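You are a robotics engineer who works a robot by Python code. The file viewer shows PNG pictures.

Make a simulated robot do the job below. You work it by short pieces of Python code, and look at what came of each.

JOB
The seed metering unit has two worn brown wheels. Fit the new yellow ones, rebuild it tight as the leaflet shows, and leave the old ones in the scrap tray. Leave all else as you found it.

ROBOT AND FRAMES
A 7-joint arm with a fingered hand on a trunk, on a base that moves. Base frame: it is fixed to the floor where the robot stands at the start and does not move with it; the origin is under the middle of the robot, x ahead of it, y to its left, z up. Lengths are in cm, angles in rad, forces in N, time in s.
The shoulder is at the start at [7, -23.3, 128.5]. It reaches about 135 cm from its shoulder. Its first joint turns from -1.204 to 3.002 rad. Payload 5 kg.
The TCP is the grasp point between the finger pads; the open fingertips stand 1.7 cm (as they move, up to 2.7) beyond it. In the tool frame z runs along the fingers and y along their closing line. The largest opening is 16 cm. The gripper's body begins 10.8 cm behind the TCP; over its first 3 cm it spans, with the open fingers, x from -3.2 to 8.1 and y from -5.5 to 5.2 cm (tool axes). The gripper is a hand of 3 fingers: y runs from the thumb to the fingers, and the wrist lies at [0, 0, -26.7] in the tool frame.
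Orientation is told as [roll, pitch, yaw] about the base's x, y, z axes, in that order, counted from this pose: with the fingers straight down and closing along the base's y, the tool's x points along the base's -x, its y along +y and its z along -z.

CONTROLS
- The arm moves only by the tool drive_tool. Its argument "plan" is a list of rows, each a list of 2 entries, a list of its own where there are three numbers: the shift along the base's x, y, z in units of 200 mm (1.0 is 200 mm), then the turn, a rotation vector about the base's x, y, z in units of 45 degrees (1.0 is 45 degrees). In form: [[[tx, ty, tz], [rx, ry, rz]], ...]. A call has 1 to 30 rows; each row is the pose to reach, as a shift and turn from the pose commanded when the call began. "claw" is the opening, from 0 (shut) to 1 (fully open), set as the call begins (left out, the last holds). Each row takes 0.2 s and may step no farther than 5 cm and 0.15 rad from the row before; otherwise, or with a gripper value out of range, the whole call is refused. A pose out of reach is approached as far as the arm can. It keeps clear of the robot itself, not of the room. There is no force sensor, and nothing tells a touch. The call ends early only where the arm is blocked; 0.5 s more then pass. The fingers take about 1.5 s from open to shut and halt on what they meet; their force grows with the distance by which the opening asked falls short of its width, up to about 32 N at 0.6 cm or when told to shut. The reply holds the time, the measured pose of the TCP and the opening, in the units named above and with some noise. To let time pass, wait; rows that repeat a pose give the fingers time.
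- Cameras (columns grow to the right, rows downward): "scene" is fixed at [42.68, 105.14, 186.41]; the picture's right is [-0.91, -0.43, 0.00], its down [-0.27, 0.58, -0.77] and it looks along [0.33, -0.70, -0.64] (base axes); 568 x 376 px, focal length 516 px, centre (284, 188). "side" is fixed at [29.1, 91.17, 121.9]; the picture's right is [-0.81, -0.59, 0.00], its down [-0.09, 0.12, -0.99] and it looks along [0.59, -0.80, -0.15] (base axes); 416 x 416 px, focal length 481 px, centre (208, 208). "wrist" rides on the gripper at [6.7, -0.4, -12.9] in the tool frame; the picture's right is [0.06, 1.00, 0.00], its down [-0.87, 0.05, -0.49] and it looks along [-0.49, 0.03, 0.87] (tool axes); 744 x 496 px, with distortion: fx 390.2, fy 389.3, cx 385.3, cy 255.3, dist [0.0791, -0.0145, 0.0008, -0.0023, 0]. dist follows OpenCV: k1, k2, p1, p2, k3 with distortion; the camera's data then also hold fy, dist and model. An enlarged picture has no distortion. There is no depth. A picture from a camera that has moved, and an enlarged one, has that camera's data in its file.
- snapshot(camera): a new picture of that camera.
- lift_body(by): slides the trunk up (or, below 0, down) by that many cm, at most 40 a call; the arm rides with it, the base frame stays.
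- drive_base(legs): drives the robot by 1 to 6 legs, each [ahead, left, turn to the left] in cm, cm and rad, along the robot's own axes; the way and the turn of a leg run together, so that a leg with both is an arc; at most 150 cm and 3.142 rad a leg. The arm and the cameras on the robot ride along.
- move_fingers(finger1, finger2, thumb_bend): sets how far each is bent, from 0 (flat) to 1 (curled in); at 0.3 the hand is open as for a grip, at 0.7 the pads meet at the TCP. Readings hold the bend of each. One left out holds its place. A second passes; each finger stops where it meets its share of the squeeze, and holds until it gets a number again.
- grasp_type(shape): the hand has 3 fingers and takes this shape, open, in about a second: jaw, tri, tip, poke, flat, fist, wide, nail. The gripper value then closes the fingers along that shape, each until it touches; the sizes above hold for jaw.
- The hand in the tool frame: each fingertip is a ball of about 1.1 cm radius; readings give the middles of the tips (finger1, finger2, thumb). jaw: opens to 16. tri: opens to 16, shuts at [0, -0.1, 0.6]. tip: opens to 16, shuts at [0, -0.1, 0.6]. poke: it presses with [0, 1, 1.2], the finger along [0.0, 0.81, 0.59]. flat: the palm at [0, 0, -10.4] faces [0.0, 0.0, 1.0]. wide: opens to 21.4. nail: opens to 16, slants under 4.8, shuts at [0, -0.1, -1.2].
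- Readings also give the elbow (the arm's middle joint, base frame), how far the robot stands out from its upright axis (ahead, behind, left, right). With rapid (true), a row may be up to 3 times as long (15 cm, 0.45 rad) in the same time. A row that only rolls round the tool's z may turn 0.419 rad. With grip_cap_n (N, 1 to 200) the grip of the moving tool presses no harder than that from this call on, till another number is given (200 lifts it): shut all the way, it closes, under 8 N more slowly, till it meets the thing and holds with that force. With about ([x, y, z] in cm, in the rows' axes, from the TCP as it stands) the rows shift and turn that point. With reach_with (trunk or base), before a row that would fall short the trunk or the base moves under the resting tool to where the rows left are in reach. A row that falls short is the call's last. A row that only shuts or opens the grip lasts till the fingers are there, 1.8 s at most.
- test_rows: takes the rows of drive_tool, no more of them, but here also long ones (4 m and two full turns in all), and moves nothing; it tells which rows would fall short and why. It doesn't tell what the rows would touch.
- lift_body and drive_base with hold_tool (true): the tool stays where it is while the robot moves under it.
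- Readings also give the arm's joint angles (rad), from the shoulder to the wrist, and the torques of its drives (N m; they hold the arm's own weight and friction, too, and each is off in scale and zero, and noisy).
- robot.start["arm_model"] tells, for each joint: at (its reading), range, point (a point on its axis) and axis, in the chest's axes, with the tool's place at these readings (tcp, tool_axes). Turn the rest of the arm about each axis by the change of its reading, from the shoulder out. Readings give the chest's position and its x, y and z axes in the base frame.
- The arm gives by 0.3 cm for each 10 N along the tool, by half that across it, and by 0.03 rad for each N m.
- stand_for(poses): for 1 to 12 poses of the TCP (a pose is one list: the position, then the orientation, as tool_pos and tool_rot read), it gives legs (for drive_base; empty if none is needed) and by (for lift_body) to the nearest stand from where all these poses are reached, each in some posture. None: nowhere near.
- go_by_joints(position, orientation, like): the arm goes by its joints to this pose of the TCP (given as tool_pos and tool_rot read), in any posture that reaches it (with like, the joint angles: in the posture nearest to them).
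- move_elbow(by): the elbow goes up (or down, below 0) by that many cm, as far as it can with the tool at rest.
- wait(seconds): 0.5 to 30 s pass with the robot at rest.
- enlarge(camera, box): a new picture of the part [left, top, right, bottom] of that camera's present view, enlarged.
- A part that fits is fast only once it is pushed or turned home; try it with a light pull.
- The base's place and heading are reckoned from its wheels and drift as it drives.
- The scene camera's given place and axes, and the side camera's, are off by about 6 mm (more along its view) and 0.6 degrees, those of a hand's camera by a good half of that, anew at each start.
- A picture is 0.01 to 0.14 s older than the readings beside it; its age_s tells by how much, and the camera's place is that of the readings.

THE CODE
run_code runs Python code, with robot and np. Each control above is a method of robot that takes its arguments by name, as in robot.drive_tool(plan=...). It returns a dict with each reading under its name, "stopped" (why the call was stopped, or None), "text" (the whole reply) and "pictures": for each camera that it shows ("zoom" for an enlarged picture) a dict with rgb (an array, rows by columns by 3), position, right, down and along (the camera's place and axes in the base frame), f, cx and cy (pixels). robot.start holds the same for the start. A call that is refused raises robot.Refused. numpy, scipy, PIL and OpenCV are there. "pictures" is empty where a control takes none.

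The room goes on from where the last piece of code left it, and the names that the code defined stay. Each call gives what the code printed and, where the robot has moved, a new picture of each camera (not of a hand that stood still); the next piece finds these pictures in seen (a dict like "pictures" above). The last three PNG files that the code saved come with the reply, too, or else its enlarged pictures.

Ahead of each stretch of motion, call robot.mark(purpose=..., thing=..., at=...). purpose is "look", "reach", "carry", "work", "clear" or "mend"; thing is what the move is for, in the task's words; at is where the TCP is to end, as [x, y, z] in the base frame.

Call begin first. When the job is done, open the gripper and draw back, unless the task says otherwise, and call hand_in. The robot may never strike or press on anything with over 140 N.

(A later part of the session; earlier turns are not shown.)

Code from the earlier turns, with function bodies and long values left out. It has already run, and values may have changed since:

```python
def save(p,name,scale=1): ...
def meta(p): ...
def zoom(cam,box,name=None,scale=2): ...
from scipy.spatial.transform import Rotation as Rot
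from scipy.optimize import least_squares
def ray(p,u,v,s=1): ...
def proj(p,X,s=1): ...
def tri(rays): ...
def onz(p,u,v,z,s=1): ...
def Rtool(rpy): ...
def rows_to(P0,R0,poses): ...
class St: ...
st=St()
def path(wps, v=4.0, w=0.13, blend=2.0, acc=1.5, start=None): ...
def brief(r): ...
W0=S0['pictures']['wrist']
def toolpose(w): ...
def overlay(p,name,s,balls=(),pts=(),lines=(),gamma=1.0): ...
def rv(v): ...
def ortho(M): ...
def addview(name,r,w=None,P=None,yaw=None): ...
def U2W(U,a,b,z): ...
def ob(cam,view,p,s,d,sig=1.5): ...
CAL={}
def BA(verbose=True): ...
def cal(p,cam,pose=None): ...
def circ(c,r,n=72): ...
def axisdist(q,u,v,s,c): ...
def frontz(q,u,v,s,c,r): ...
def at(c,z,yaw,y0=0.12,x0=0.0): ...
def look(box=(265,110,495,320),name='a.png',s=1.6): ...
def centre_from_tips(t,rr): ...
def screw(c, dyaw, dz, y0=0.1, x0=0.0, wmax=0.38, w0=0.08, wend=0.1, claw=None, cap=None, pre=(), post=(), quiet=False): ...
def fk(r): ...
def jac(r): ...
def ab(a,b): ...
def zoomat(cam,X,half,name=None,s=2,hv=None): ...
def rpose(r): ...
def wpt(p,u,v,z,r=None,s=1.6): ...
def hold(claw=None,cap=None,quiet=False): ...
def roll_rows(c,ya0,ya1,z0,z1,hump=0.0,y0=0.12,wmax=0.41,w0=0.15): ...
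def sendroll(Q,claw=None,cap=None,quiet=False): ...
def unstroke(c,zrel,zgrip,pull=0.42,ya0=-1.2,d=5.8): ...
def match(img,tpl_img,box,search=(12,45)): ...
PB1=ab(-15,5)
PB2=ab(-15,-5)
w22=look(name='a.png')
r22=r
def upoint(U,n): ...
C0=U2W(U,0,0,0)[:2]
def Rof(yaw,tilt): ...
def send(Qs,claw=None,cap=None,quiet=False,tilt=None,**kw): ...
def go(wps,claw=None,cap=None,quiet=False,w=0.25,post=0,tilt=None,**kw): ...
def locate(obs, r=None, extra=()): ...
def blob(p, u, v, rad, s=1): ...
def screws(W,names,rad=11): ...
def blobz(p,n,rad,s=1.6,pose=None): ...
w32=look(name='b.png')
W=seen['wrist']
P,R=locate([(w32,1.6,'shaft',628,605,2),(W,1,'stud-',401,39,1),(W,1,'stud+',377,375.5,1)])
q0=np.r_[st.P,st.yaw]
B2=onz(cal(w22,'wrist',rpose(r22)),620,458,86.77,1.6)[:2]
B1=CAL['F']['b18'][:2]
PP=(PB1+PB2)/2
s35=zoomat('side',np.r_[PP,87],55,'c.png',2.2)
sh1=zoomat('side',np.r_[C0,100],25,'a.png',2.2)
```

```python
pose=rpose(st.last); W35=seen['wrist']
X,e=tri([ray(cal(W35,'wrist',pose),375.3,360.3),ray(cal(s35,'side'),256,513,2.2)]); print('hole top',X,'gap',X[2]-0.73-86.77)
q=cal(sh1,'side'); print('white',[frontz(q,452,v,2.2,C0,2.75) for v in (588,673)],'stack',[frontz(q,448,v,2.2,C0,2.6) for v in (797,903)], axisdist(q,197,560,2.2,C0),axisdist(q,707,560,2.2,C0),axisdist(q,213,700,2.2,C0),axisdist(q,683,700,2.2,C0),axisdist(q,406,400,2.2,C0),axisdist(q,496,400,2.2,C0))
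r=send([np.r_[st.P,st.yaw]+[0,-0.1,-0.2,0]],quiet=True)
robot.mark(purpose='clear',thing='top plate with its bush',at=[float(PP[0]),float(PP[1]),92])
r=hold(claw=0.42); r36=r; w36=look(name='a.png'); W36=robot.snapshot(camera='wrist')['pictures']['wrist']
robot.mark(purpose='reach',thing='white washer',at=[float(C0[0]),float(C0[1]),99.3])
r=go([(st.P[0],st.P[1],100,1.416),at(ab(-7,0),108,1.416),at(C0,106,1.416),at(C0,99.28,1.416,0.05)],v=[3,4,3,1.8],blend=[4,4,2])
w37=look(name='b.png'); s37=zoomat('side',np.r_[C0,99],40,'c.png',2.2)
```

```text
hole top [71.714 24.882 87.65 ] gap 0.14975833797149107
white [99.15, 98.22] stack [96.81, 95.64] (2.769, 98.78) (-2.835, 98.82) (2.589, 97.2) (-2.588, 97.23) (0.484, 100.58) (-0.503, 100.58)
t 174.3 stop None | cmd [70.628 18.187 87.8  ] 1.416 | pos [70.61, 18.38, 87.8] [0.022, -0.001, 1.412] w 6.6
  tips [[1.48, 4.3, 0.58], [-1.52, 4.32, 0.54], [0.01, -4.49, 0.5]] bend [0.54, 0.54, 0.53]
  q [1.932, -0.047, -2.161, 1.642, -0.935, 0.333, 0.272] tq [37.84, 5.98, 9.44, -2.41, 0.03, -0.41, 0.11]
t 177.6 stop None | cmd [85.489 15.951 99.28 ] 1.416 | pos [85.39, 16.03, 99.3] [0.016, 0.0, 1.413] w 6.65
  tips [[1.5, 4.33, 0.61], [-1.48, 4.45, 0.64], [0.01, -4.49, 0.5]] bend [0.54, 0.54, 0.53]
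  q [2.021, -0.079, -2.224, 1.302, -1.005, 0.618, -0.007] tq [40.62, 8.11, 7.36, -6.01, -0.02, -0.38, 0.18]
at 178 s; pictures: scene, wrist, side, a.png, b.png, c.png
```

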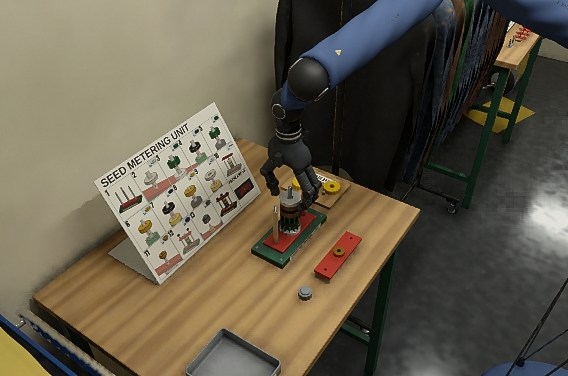

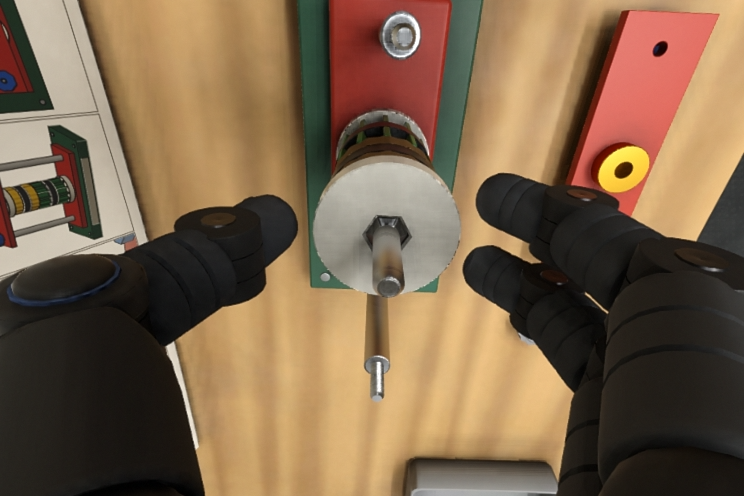

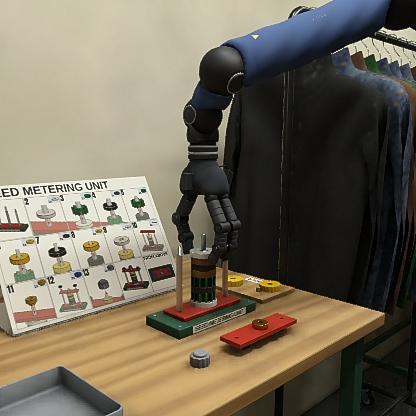

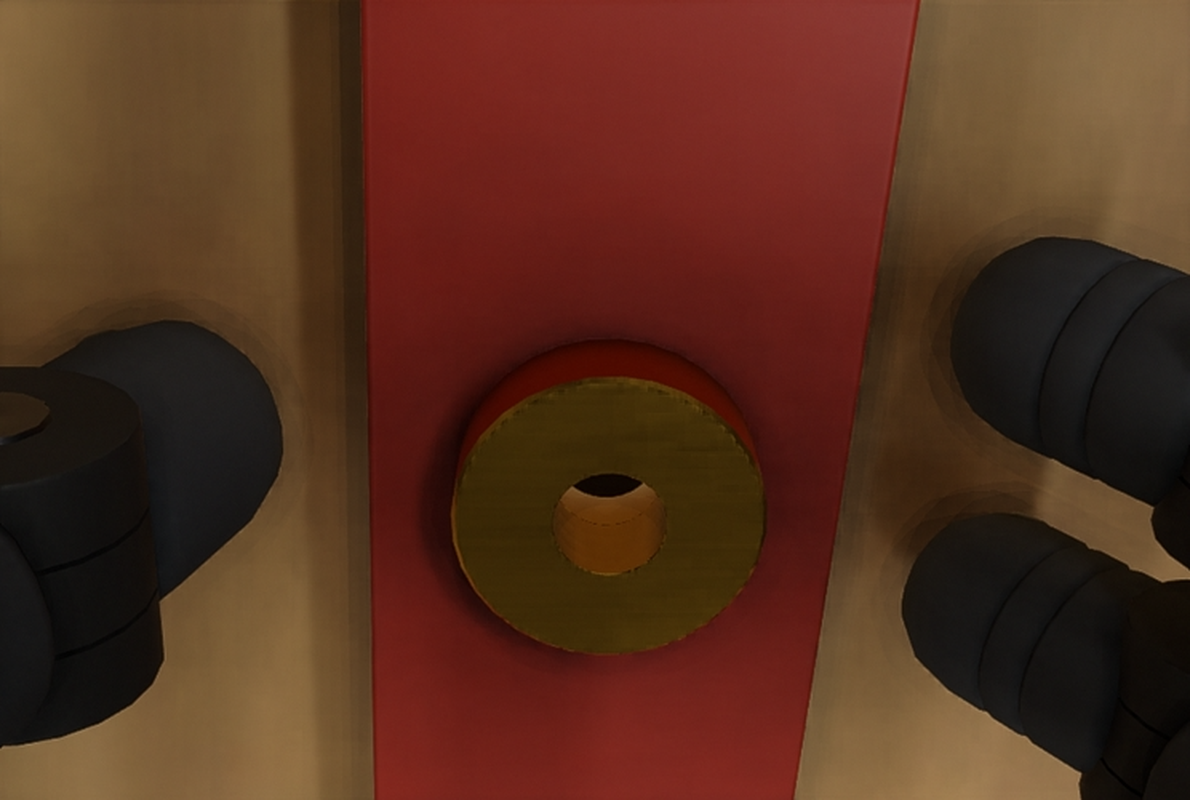

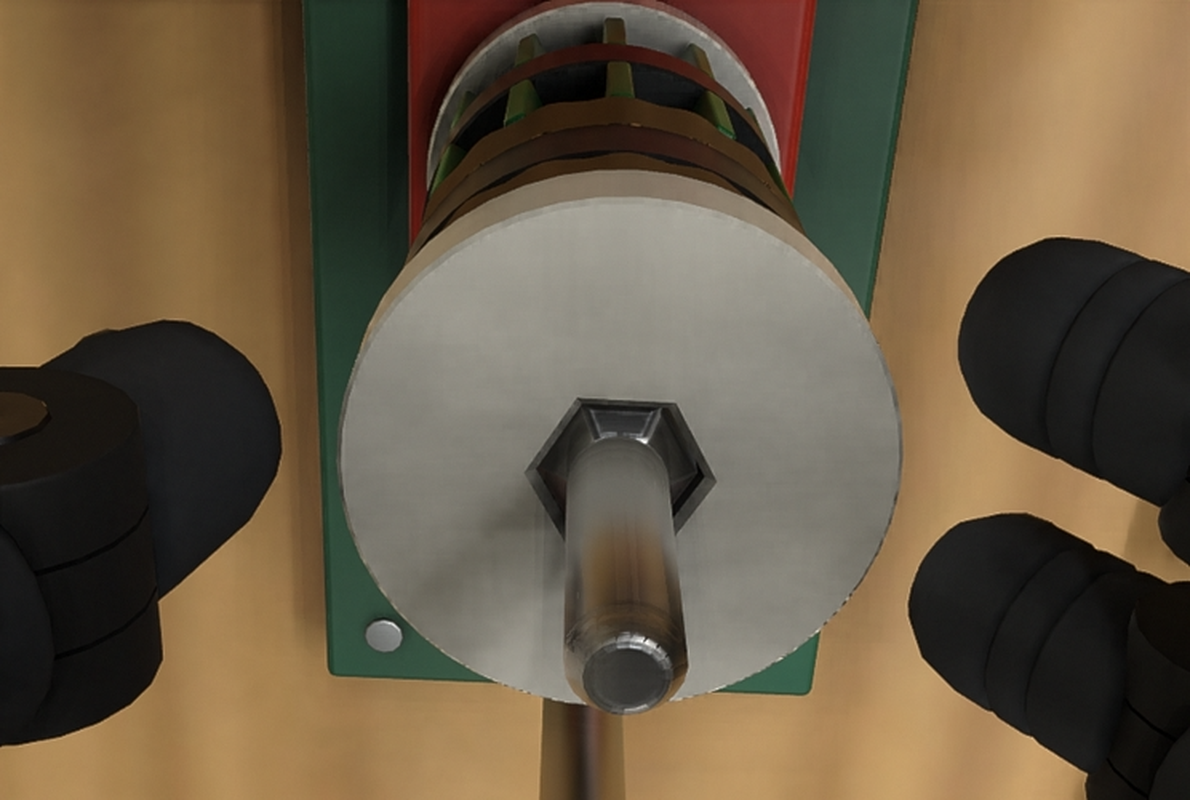

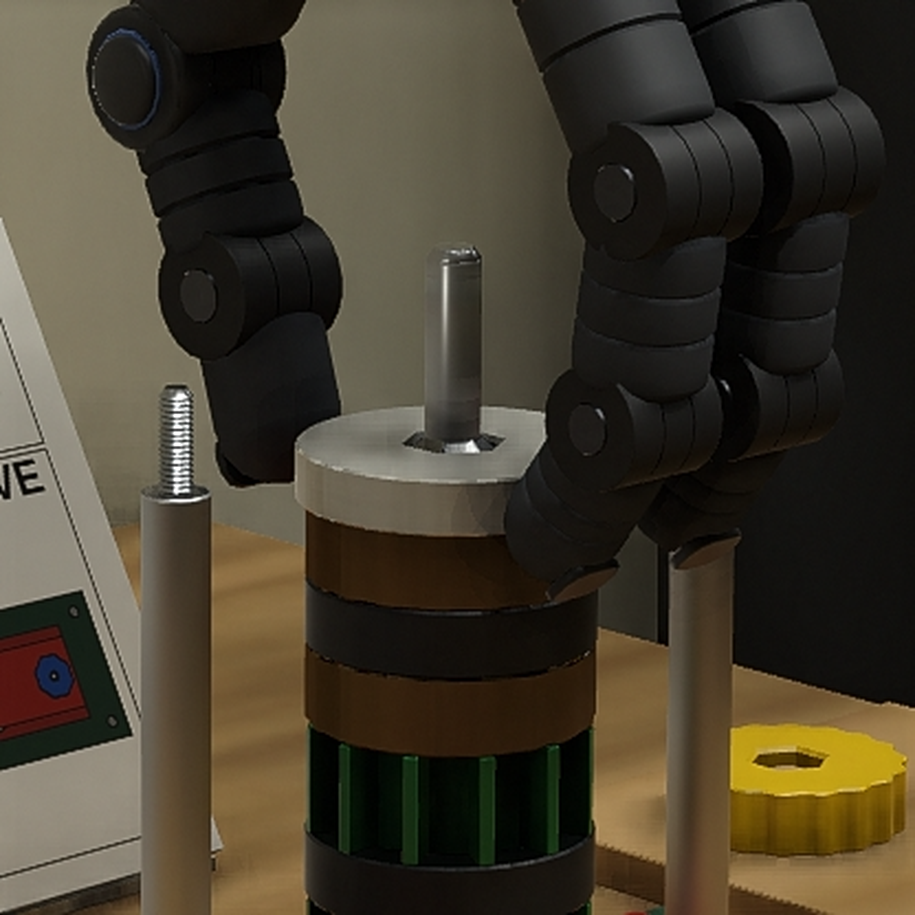

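```python
W=seen['wrist']
P,R=locate([(w37,1.6,'shaft',626,677,2),(w37,1.6,'s++',383,635,2),(W,1,'stud-',404,38,1),(W,1,'stud+',377.3,397,1)])
print('disc in tool',R.T@(np.r_[C0,98.7]-P),'tips',P+np.array(st.last['fingertips'])@R.T)
def hexfit(q,uvs,z,s=1.6):
    X=np.array([onz(q,u,v,z,s)[:2] for u,v in uvs]); c=X.mean(0) if len(X)==6 else None
    def model(p):
        a=np.arctan2(X[:,1]-p[1],X[:,0]-p[0]); k=np.round((a-p[2])/(np.pi/3)); an=p[2]+k*np.pi/3
        return (X-np.c_[p[0]+p[3]*np.cos(an),p[1]+p[3]*np.sin(an)]).ravel()
    if c is None: c=least_squares(lambda p:np.linalg.norm(X-p[:2],axis=1)-p[2],[*X.mean(0),0.9]).x[:2]
    a0=np.angle(np.exp(6j*np.arctan2(X[:,1]-c[1],X[:,0]-c[0])).sum())/6
    s_=least_squares(model,[c[0],c[1],a0,0.9]); return s_.x,np.abs(s_.fun).max()
print(hexfit(cal(w37,'wrist',(P,R)),[(578,398),(675,402),(717,480),(526,472)],99.15))
BUSH=onz(cal(W,'wrist',(P,R)),624,168,88.5); print('bush',BUSH, onz(cal(w36,'wrist',rpose(r36)),609,522,88.5,1.6))
st.P=P.copy()
r=hold(claw=0.0,cap=12); print(centre_from_tips(r['fingertips'],3.6))
robot.mark(purpose='carry',thing='white washer',at=[float(BUSH[0]),float(BUSH[1]),89.6])
r=go([(st.P[0],st.P[1],100.6,1.416)],v=0.6)
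w38=look(name='b.png'); s38=zoomat('side',np.r_[C0,99],40,'c.png',2.2)
```

```text
located [85.401 15.972 99.352] sd [0.012 0.02  0.035] res [ 0.  -0.5  0.4  0.7  0.  -0.1 -0.4  0.6]
disc in tool [ 0.009 -0.052  0.651] tips [[80.88  15.172 98.811]
 [81.228 18.134 98.787]
 [89.825 15.261 98.778]]
(array([85.391, 15.976, -0.148,  0.948]), np.float64(0.0047993836648885235))
bush [70.614 18.179 88.5  ] [70.748 18.401 88.5  ]
t 178.9 stop None | cmd [85.401 15.972 99.352] 1.416 | pos [85.53, 15.96, 99.22] [0.016, 0.0, 1.413] w 4.81
  tips [[1.5, 3.31, 0.61], [-1.51, 3.42, 0.55], [0.04, -3.61, 0.52]] bend [0.58, 0.58, 0.58]
  q [2.021, -0.079, -2.224, 1.3, -1.005, 0.618, -0.007] tq [39.47, 6.15, 7.48, -5.87, -0.24, 0.01, 0.13]
[-0.127  0.039  3.653]
t 180.1 stop None | cmd [ 85.401  15.972 100.6  ] 1.416 | pos [85.54, 16.04, 100.33] [0.016, 0.0, 1.413] w 4.76
  tips [[1.52, 3.29, 0.61], [-1.5, 3.28, 0.58], [0.01, -3.71, 0.49]] bend [0.59, 0.59, 0.58]
  q [2.033, -0.079, -2.218, 1.302, -1.012, 0.628, -0.009] tq [39.87, 6.5, 7.0, -7.13, -0.2, -0.27, 0.18]
at 180 s; pictures: scene, wrist, side, b.png, c.png
```

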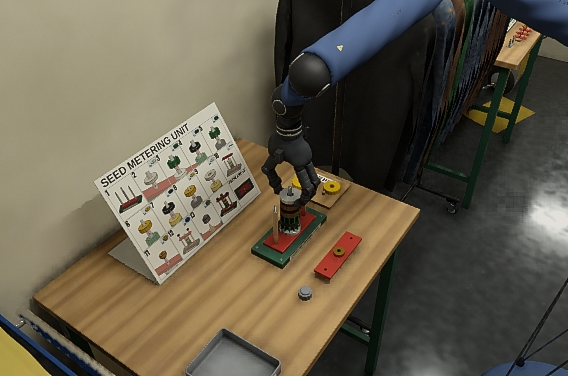

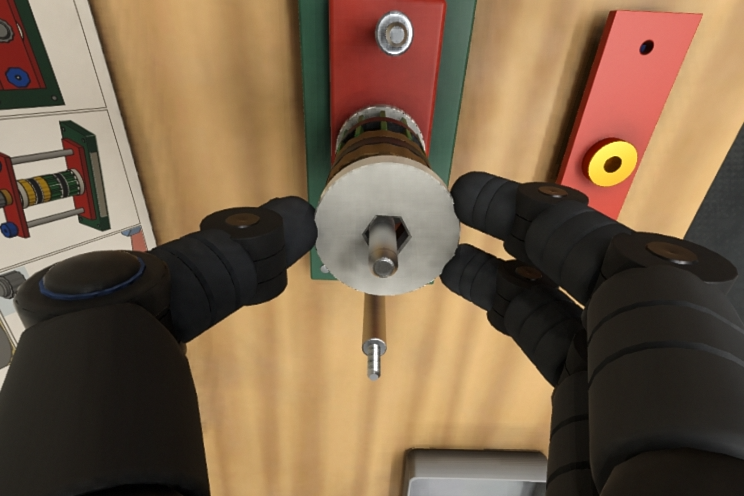

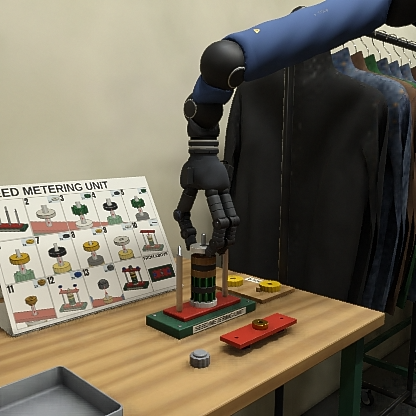

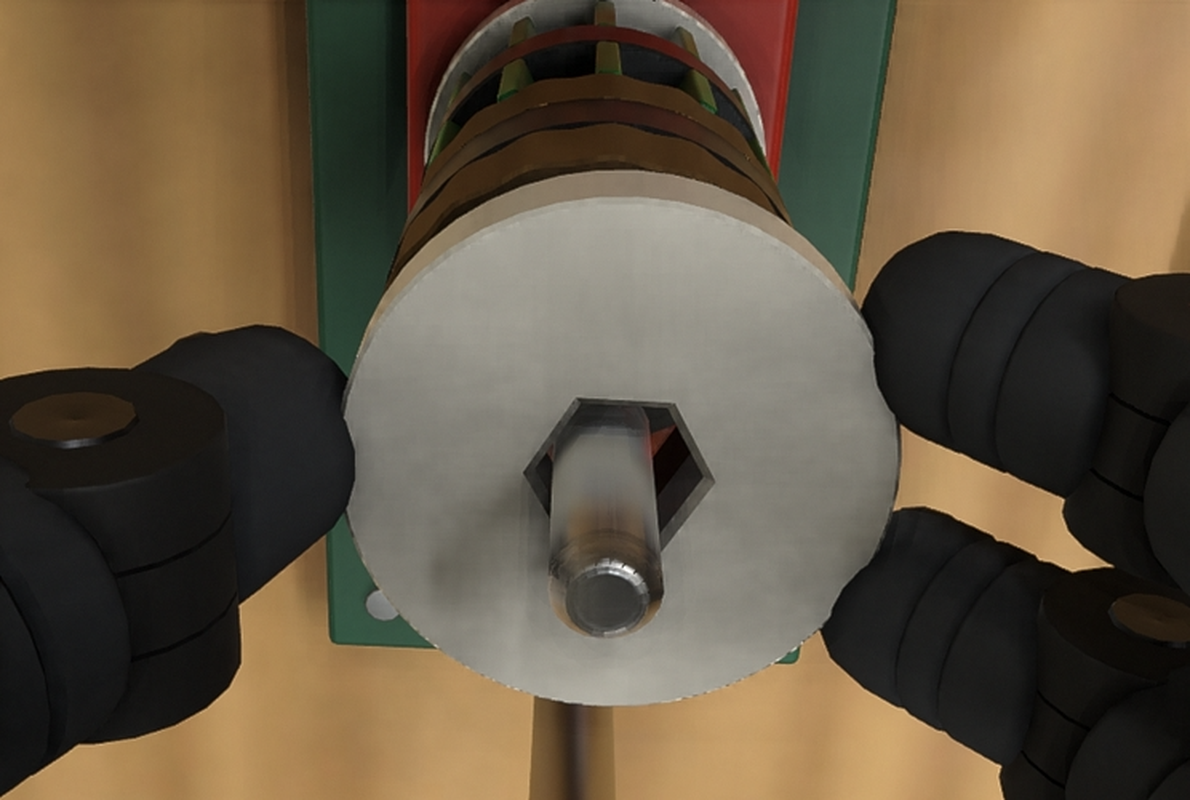

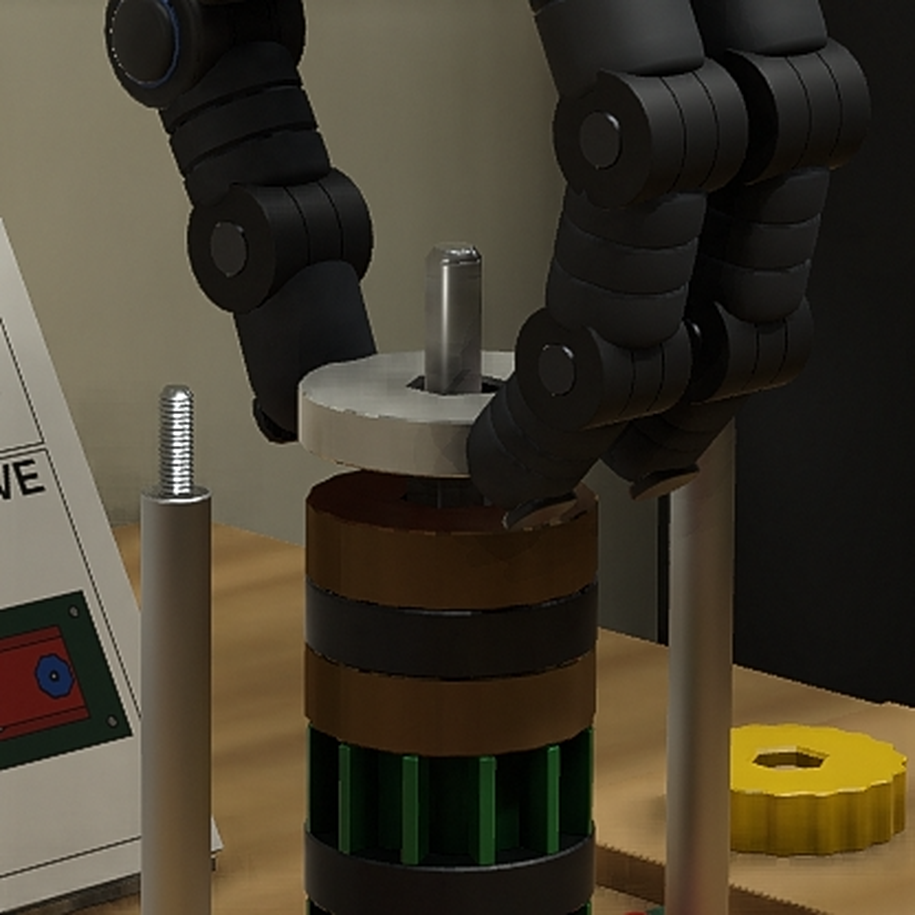

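```python
PW=np.array([70.68,18.25])
r=go([(st.P[0],st.P[1],107,1.416),at(ab(-12,0),105,1.416,0),at(PW,93,1.416,-0.05),at(PW,89.75,1.416,-0.05)],v=[1.6,3.5,3.5,1.2],blend=[2,4,2])
w39=look(name='b.png'); s39=zoomat('side',np.r_[PW,88],45,'c.png',2.2)
```

```text
t 183.3 stop None | cmd [70.631 18.258 89.75 ] 1.416 | pos [70.76, 18.31, 89.75] [0.02, 0.0, 1.413] w 4.76
  tips [[1.52, 3.29, 0.61], [-1.5, 3.28, 0.58], [0.01, -3.71, 0.49]] bend [0.59, 0.59, 0.58]
  q [1.955, -0.044, -2.143, 1.644, -0.955, 0.354, 0.269] tq [37.64, 5.76, 9.21, -3.75, -0.19, -0.46, 0.08]
at 183 s; pictures: scene, wrist, side, b.png, c.png
```

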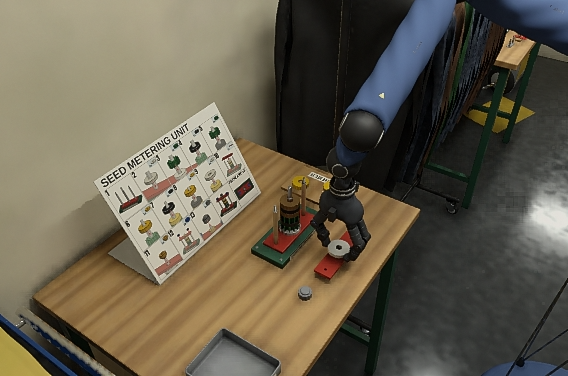

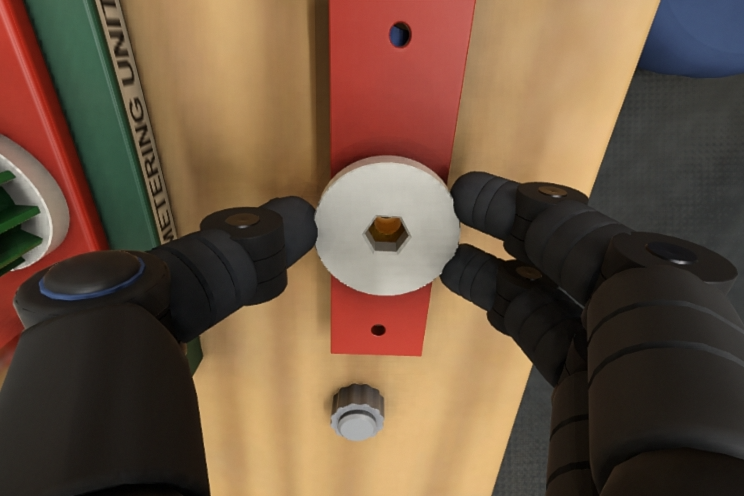

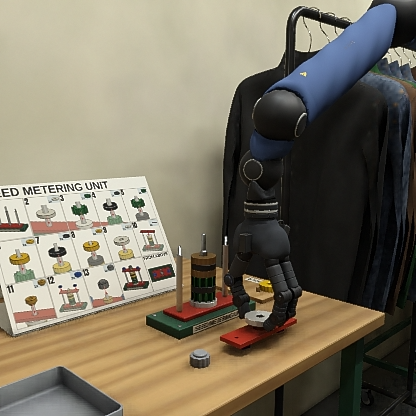

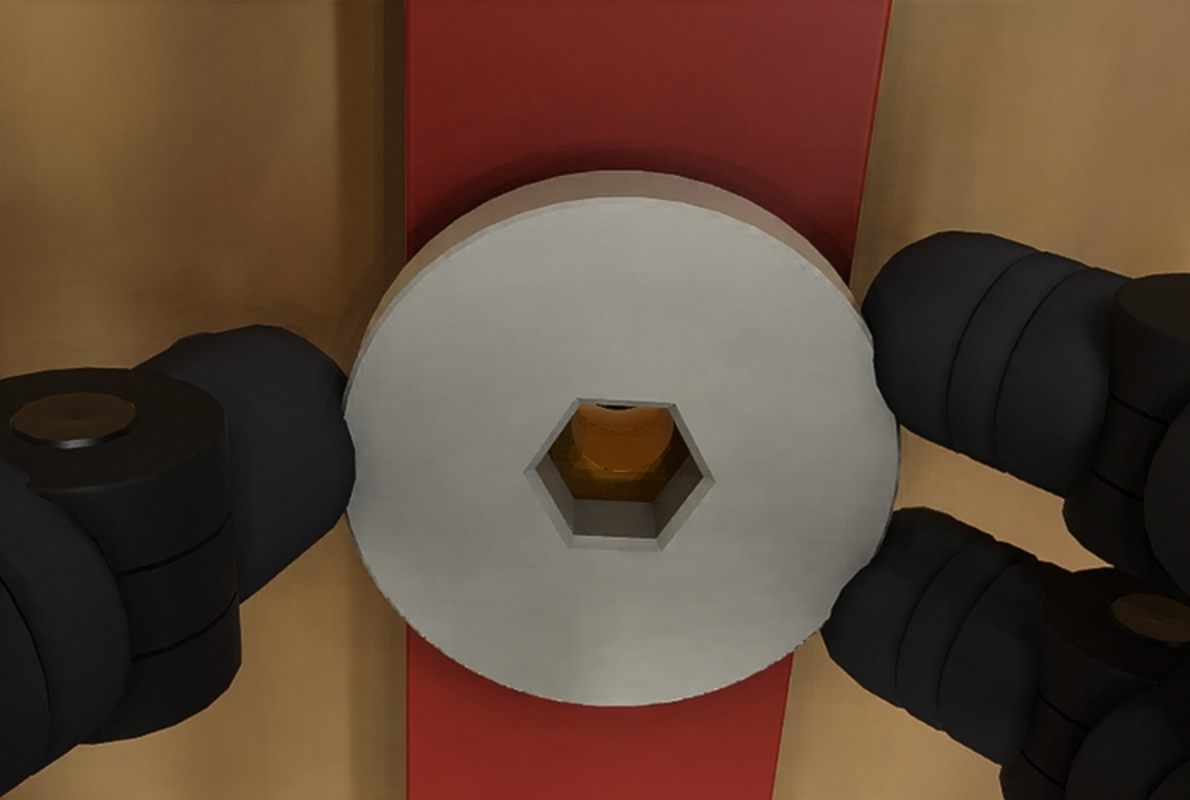

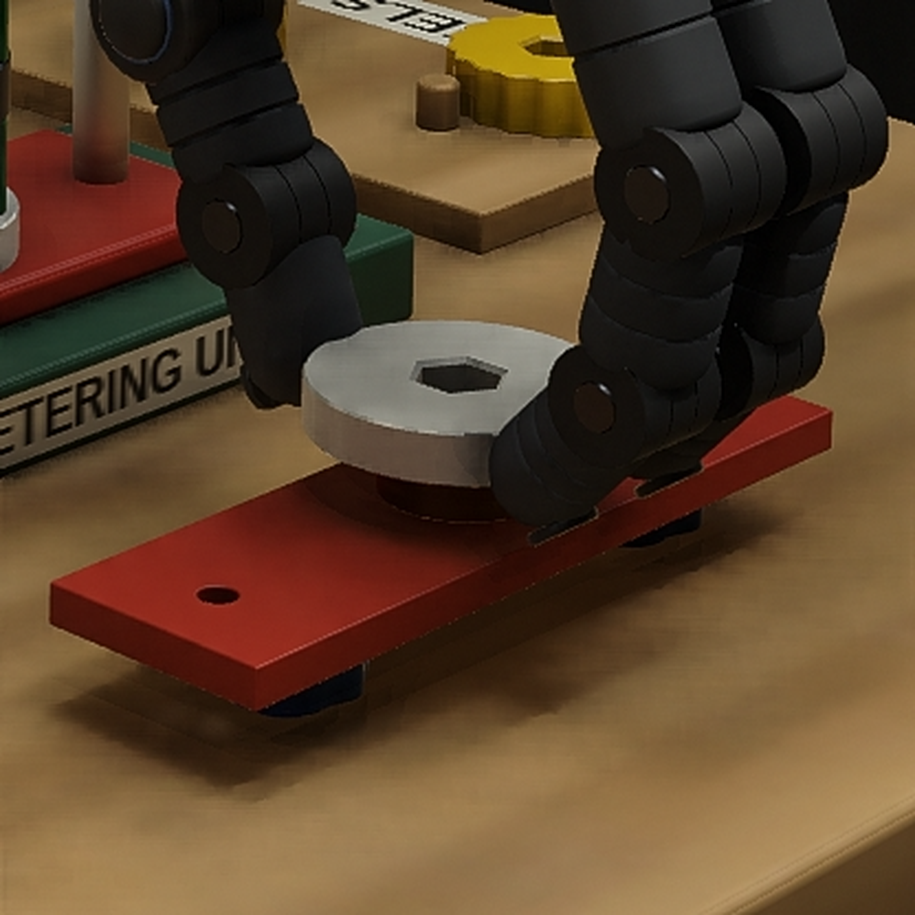

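```python
r=send([np.r_[st.P,st.yaw]+[0,0,-0.14,0]],quiet=True)
robot.mark(purpose='clear',thing='white washer',at=[float(PW[0]),float(PW[1]),94])
r=hold(claw=0.41); r40=r; w40=look(name=None); P40=st.P.copy()
robot.mark(purpose='reach',thing='upper brown wheel',at=[float(C0[0]),float(C0[1]),98.2])
r=go([(st.P[0],st.P[1],100,1.416),at(ab(-7,0),108,1.416),at(C0,106,1.416),at(C0,98.2,1.416,0.0)],v=[3,4,3,2],blend=[4,4,2])
w41=look(name='a.png')
t1=zoom('scene',[175,315,295,376],'b.png',2); t2=zoom('side',[0,350,130,416],'c.png',2.2)
```

```text
t 184.9 stop None | cmd [70.631 18.258 89.61 ] 1.416 | pos [70.63, 18.35, 89.56] [0.018, 0.001, 1.414] w 6.48
  tips [[1.56, 4.28, 0.59], [-1.56, 4.28, 0.65], [0.02, -4.47, 0.47]] bend [0.54, 0.54, 0.54]
  q [1.951, -0.044, -2.145, 1.646, -0.953, 0.351, 0.269] tq [37.64, 6.56, 9.12, -3.39, -0.09, -0.42, 0.22]
t 188.1 stop None | cmd [85.44  15.958 98.2  ] 1.416 | pos [85.36, 16.01, 97.99] [0.02, 0.001, 1.414] w 6.5
  tips [[1.56, 4.28, 0.59], [-1.56, 4.28, 0.65], [0.02, -4.47, 0.47]] bend [0.54, 0.54, 0.54]
  q [2.012, -0.084, -2.236, 1.304, -0.99, 0.613, 0.002] tq [41.01, 6.5, 7.3, -6.04, -0.11, -0.42, 0.23]
at 188 s; pictures: scene, wrist, side, a.png, b.png, c.png
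```

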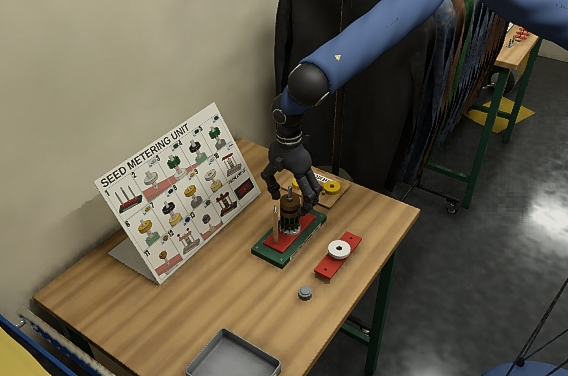

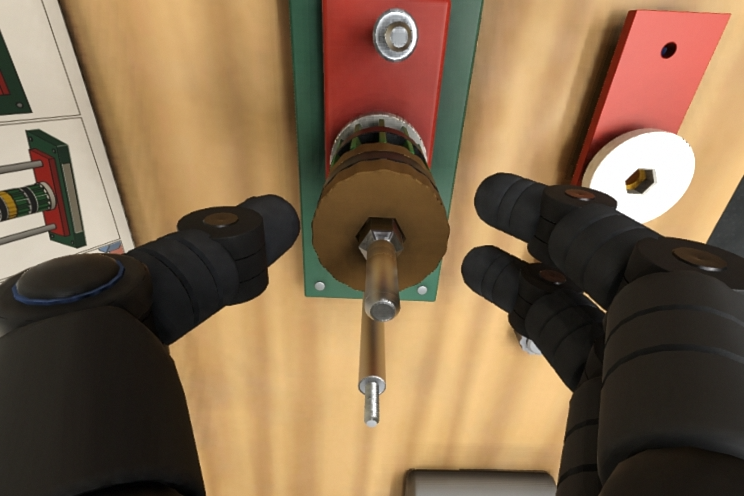

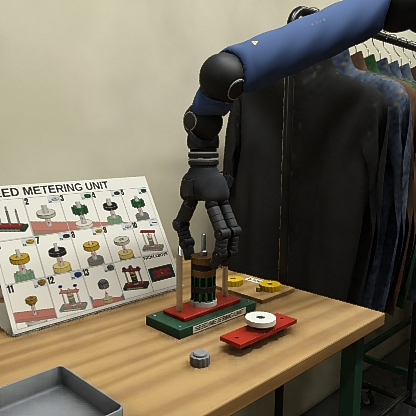

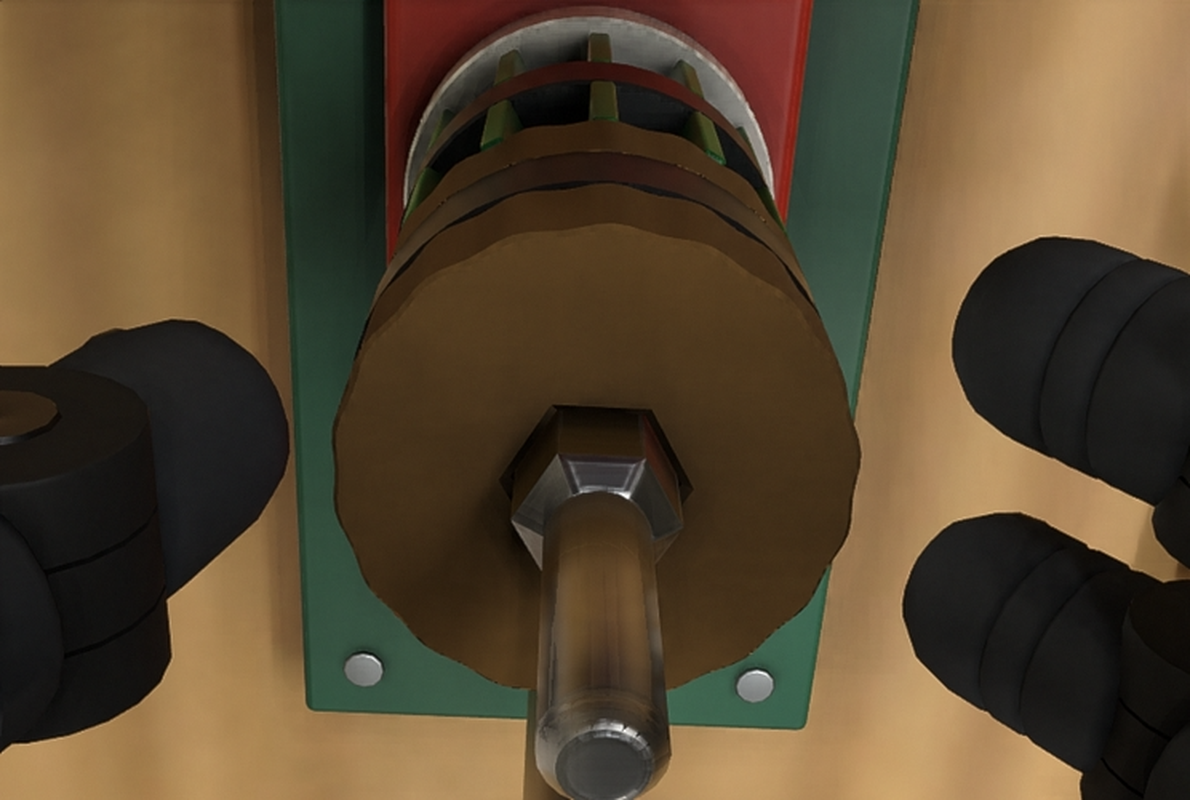

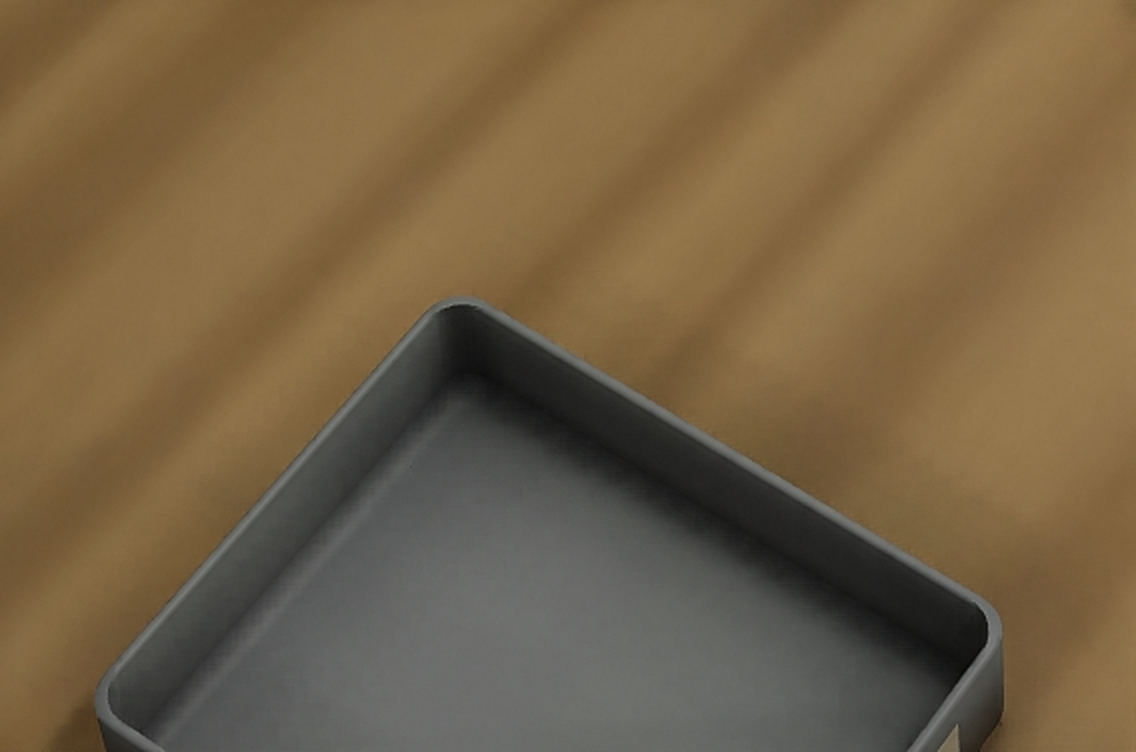

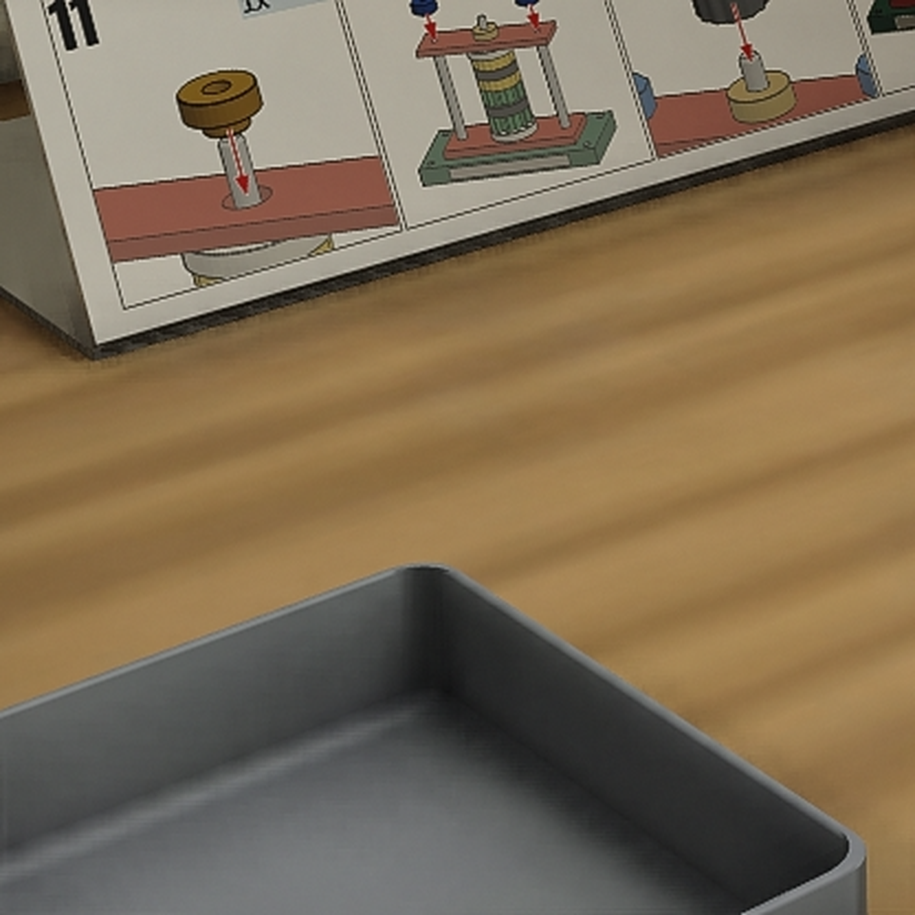

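```python
W=seen['wrist']
P,R=locate([(w41,1.6,'shaft',601,766,2),(w41,1.6,'s++',363,669,2),(w41,1.6,'s-+',755,686,2),(W,1,'stud-',399.5,38,1),(W,1,'stud+',372,422,1)])
print('disc in tool',R.T@(np.r_[C0,97.55]-P),'tips',P+np.array(st.last['fingertips'])@R.T)
print('hole',hexfit(cal(w41,'wrist',(P,R)),[(554,405),(652,409),(693,488),(500,479)],98.2))
print('shaft',hexfit(cal(w41,'wrist',(P,R)),[(559,454),(646,457),(684,527),(511,519)],98.85))
qa,qb=cal(t1,'scene'),cal(t2,'side')
print(tri([ray(qa,460,299,2),ray(qb,428,566,2.2)]),tri([ray(qa,995,620,2),ray(qb,858,842,2.2)]))
for zz in (88.3,): print([onz(qa,u,v,zz,2)[:2] for u,v in[(460,299),(995,620),(101,690)]])
```

```text
located [85.195 16.005 98.187] sd [0.011 0.018 0.029] res [ 1.  -0.2  0.3  0.4 -0.4 -0.2 -0.9 -0.1 -0.6  0.6]
disc in tool [ 0.008 -0.262  0.632] tips [[80.714 15.131 97.679]
 [81.198 18.213 97.619]
 [89.597 15.292 97.631]]
hole (array([85.425, 15.959, -0.157,  0.944]), np.float64(0.009076115600734624))
shaft (array([85.436, 16.047, -0.154,  0.815]), np.float64(0.007477672305100214))
(array([85.321, 50.868, 88.53 ]), [0.04, 0.04]) (array([70.377, 53.103, 88.756]), [0.02, 0.02])
[array([85.407, 50.692]), array([70.513, 52.873]), array([87.356, 62.646])]
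at 188 s; pictures: none, as the robot has not moved
```

```python
st.P=P.copy(); PSAVE=(P,R)
TC=np.array([78.85,57.85]); ea=np.array([np.cos(-0.15),np.sin(-0.15)]); eb=np.array([-ea[1],ea[0]])
T1=TC+0.2*ea+2.75*eb; T2=TC+0.2*ea-2.75*eb; print(T1,T2)
Rc=Rof(st.yaw,st.tilt)
for T in (T1,T2):
    t=robot.test_rows(plan=rows_to(st.P,Rc,[([85.4,16,107],Rc),([T[0],T[1],100],Rc),([T[0],T[1],87.3],Rc)])); print(t['text'])
t=robot.stand_for(poses=[[T1[0],T1[1],87.3,0,0,1.416],[T2[0],T2[1],87.3,0,0,1.416],[85.4,16,100,0,0,1.416],[91.3,-4,88,0,0,1.416],[70,13,87,0,0,1.416]]); print(t['text'])
```

```text
[79.459 60.539] [78.637 55.101]
would fall short: row 2, 3 (row 2: joint 2, 5 at its end (1 is at the shoulder); short by 24.7 cm and 0.0 rad; no clear posture reaches the last pose from here; it does with the base 21.2 cm ahead and 21.2 to the left; with reach_with the robot looks for a place from which the rows are in reach)
fingertips at the last pose, as now bent (base frame): [[75.2, 59.6, 86.6], [75.7, 62.6, 86.6], [84.1, 59.7, 86.6]]
would fall short: row 2, 3 (row 2: joint 2, 5 at its end (1 is at the shoulder); short by 18.7 cm and 0.0 rad; no clear posture reaches the last pose from here; it does with the base 14.1 cm ahead and 14.1 to the left; it does with the tool turned by [0.524, -0.087, 0.0] rad about the base axes; with reach_with the robot looks for a place from which the rows are in reach)
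fingertips at the last pose, as now bent (base frame): [[74.4, 54.2, 86.6], [74.9, 57.1, 86.6], [83.3, 54.3, 86.6]]
legs: [[15.0, 22.5, 0.0]]
by: 0.0
at 188 s; pictures: scene, wrist, side
```

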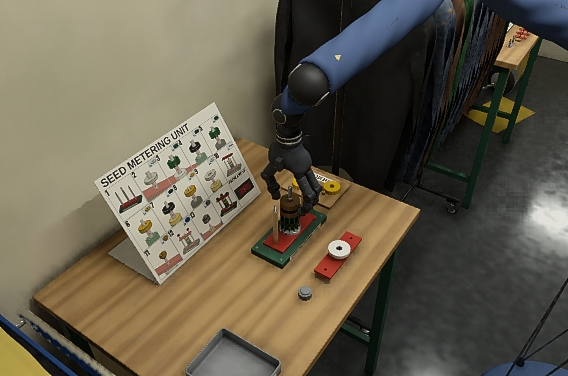

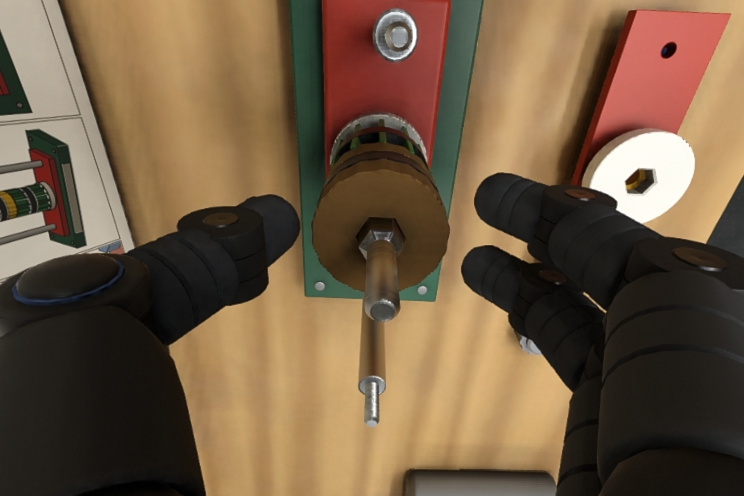

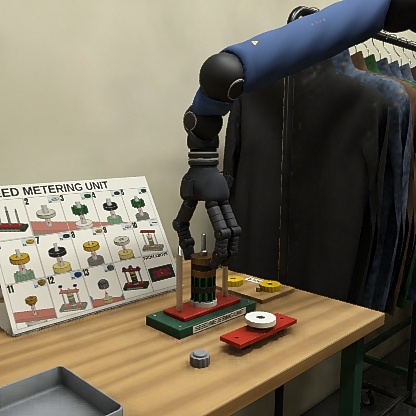

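```python
for D in (np.array([15,23,0.]),np.array([10,30,0.])):
    seq=[([64+15,35+23,104],1.416),([T1[0],T1[1],87.3],1.416),([T1[0],T1[1],104],1.416),([85.4,16,107],1.416),([85.4,16,95],1.416),([85.4,16,107],1.416),([82,-6,100],1.416),([82,-6,88],1.416),([91.3,-4,100],1.416),([91.3,-4,88],1.416),([70,13,100],1.416),([70,13,87],1.416),([84.4,9.5,107],3.0),([84.4,9.5,102],4.4),([84.4,9.5,102],1.5),([84.4,9.5,102],-1.2)]
    t=robot.test_rows(plan=rows_to(st.P,Rc,[(np.array(p)-D,Rof(y,st.tilt)) for p,y in seq])); print(D,t['text'])
overlay(cal(W36,'wrist',rpose(r36)),'a.png',1.6,lines=[circ([15,23,0],31),circ([0,0,0],30)],gamma=0.6)
overlay(cal(W0,'wrist',CAL['V']['v0']),'b.png',1.6,lines=[circ([15,23,0],31)],gamma=0.6)
```

```text
[15. 23.  0.] every row is in reach
fingertips at the last pose, as now bent (base frame): [[73.1, -10.7, 101.3], [74.2, -13.4, 101.3], [65.5, -15.2, 101.3]]
[10. 30.  0.] would fall short: row 14 (row 14: joint 3, 7 at its end (1 is at the shoulder); short by 0.2 cm and 0.052 rad; another posture of the arm reaches the last pose; with reach_with the robot looks for a place from which the rows are in reach)
fingertips at the last pose, as now bent (base frame): [[78.1, -17.7, 101.3], [79.2, -20.4, 101.3], [70.5, -22.2, 101.3]]
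at 188 s; pictures: scene, wrist, side, a.png, b.png
```

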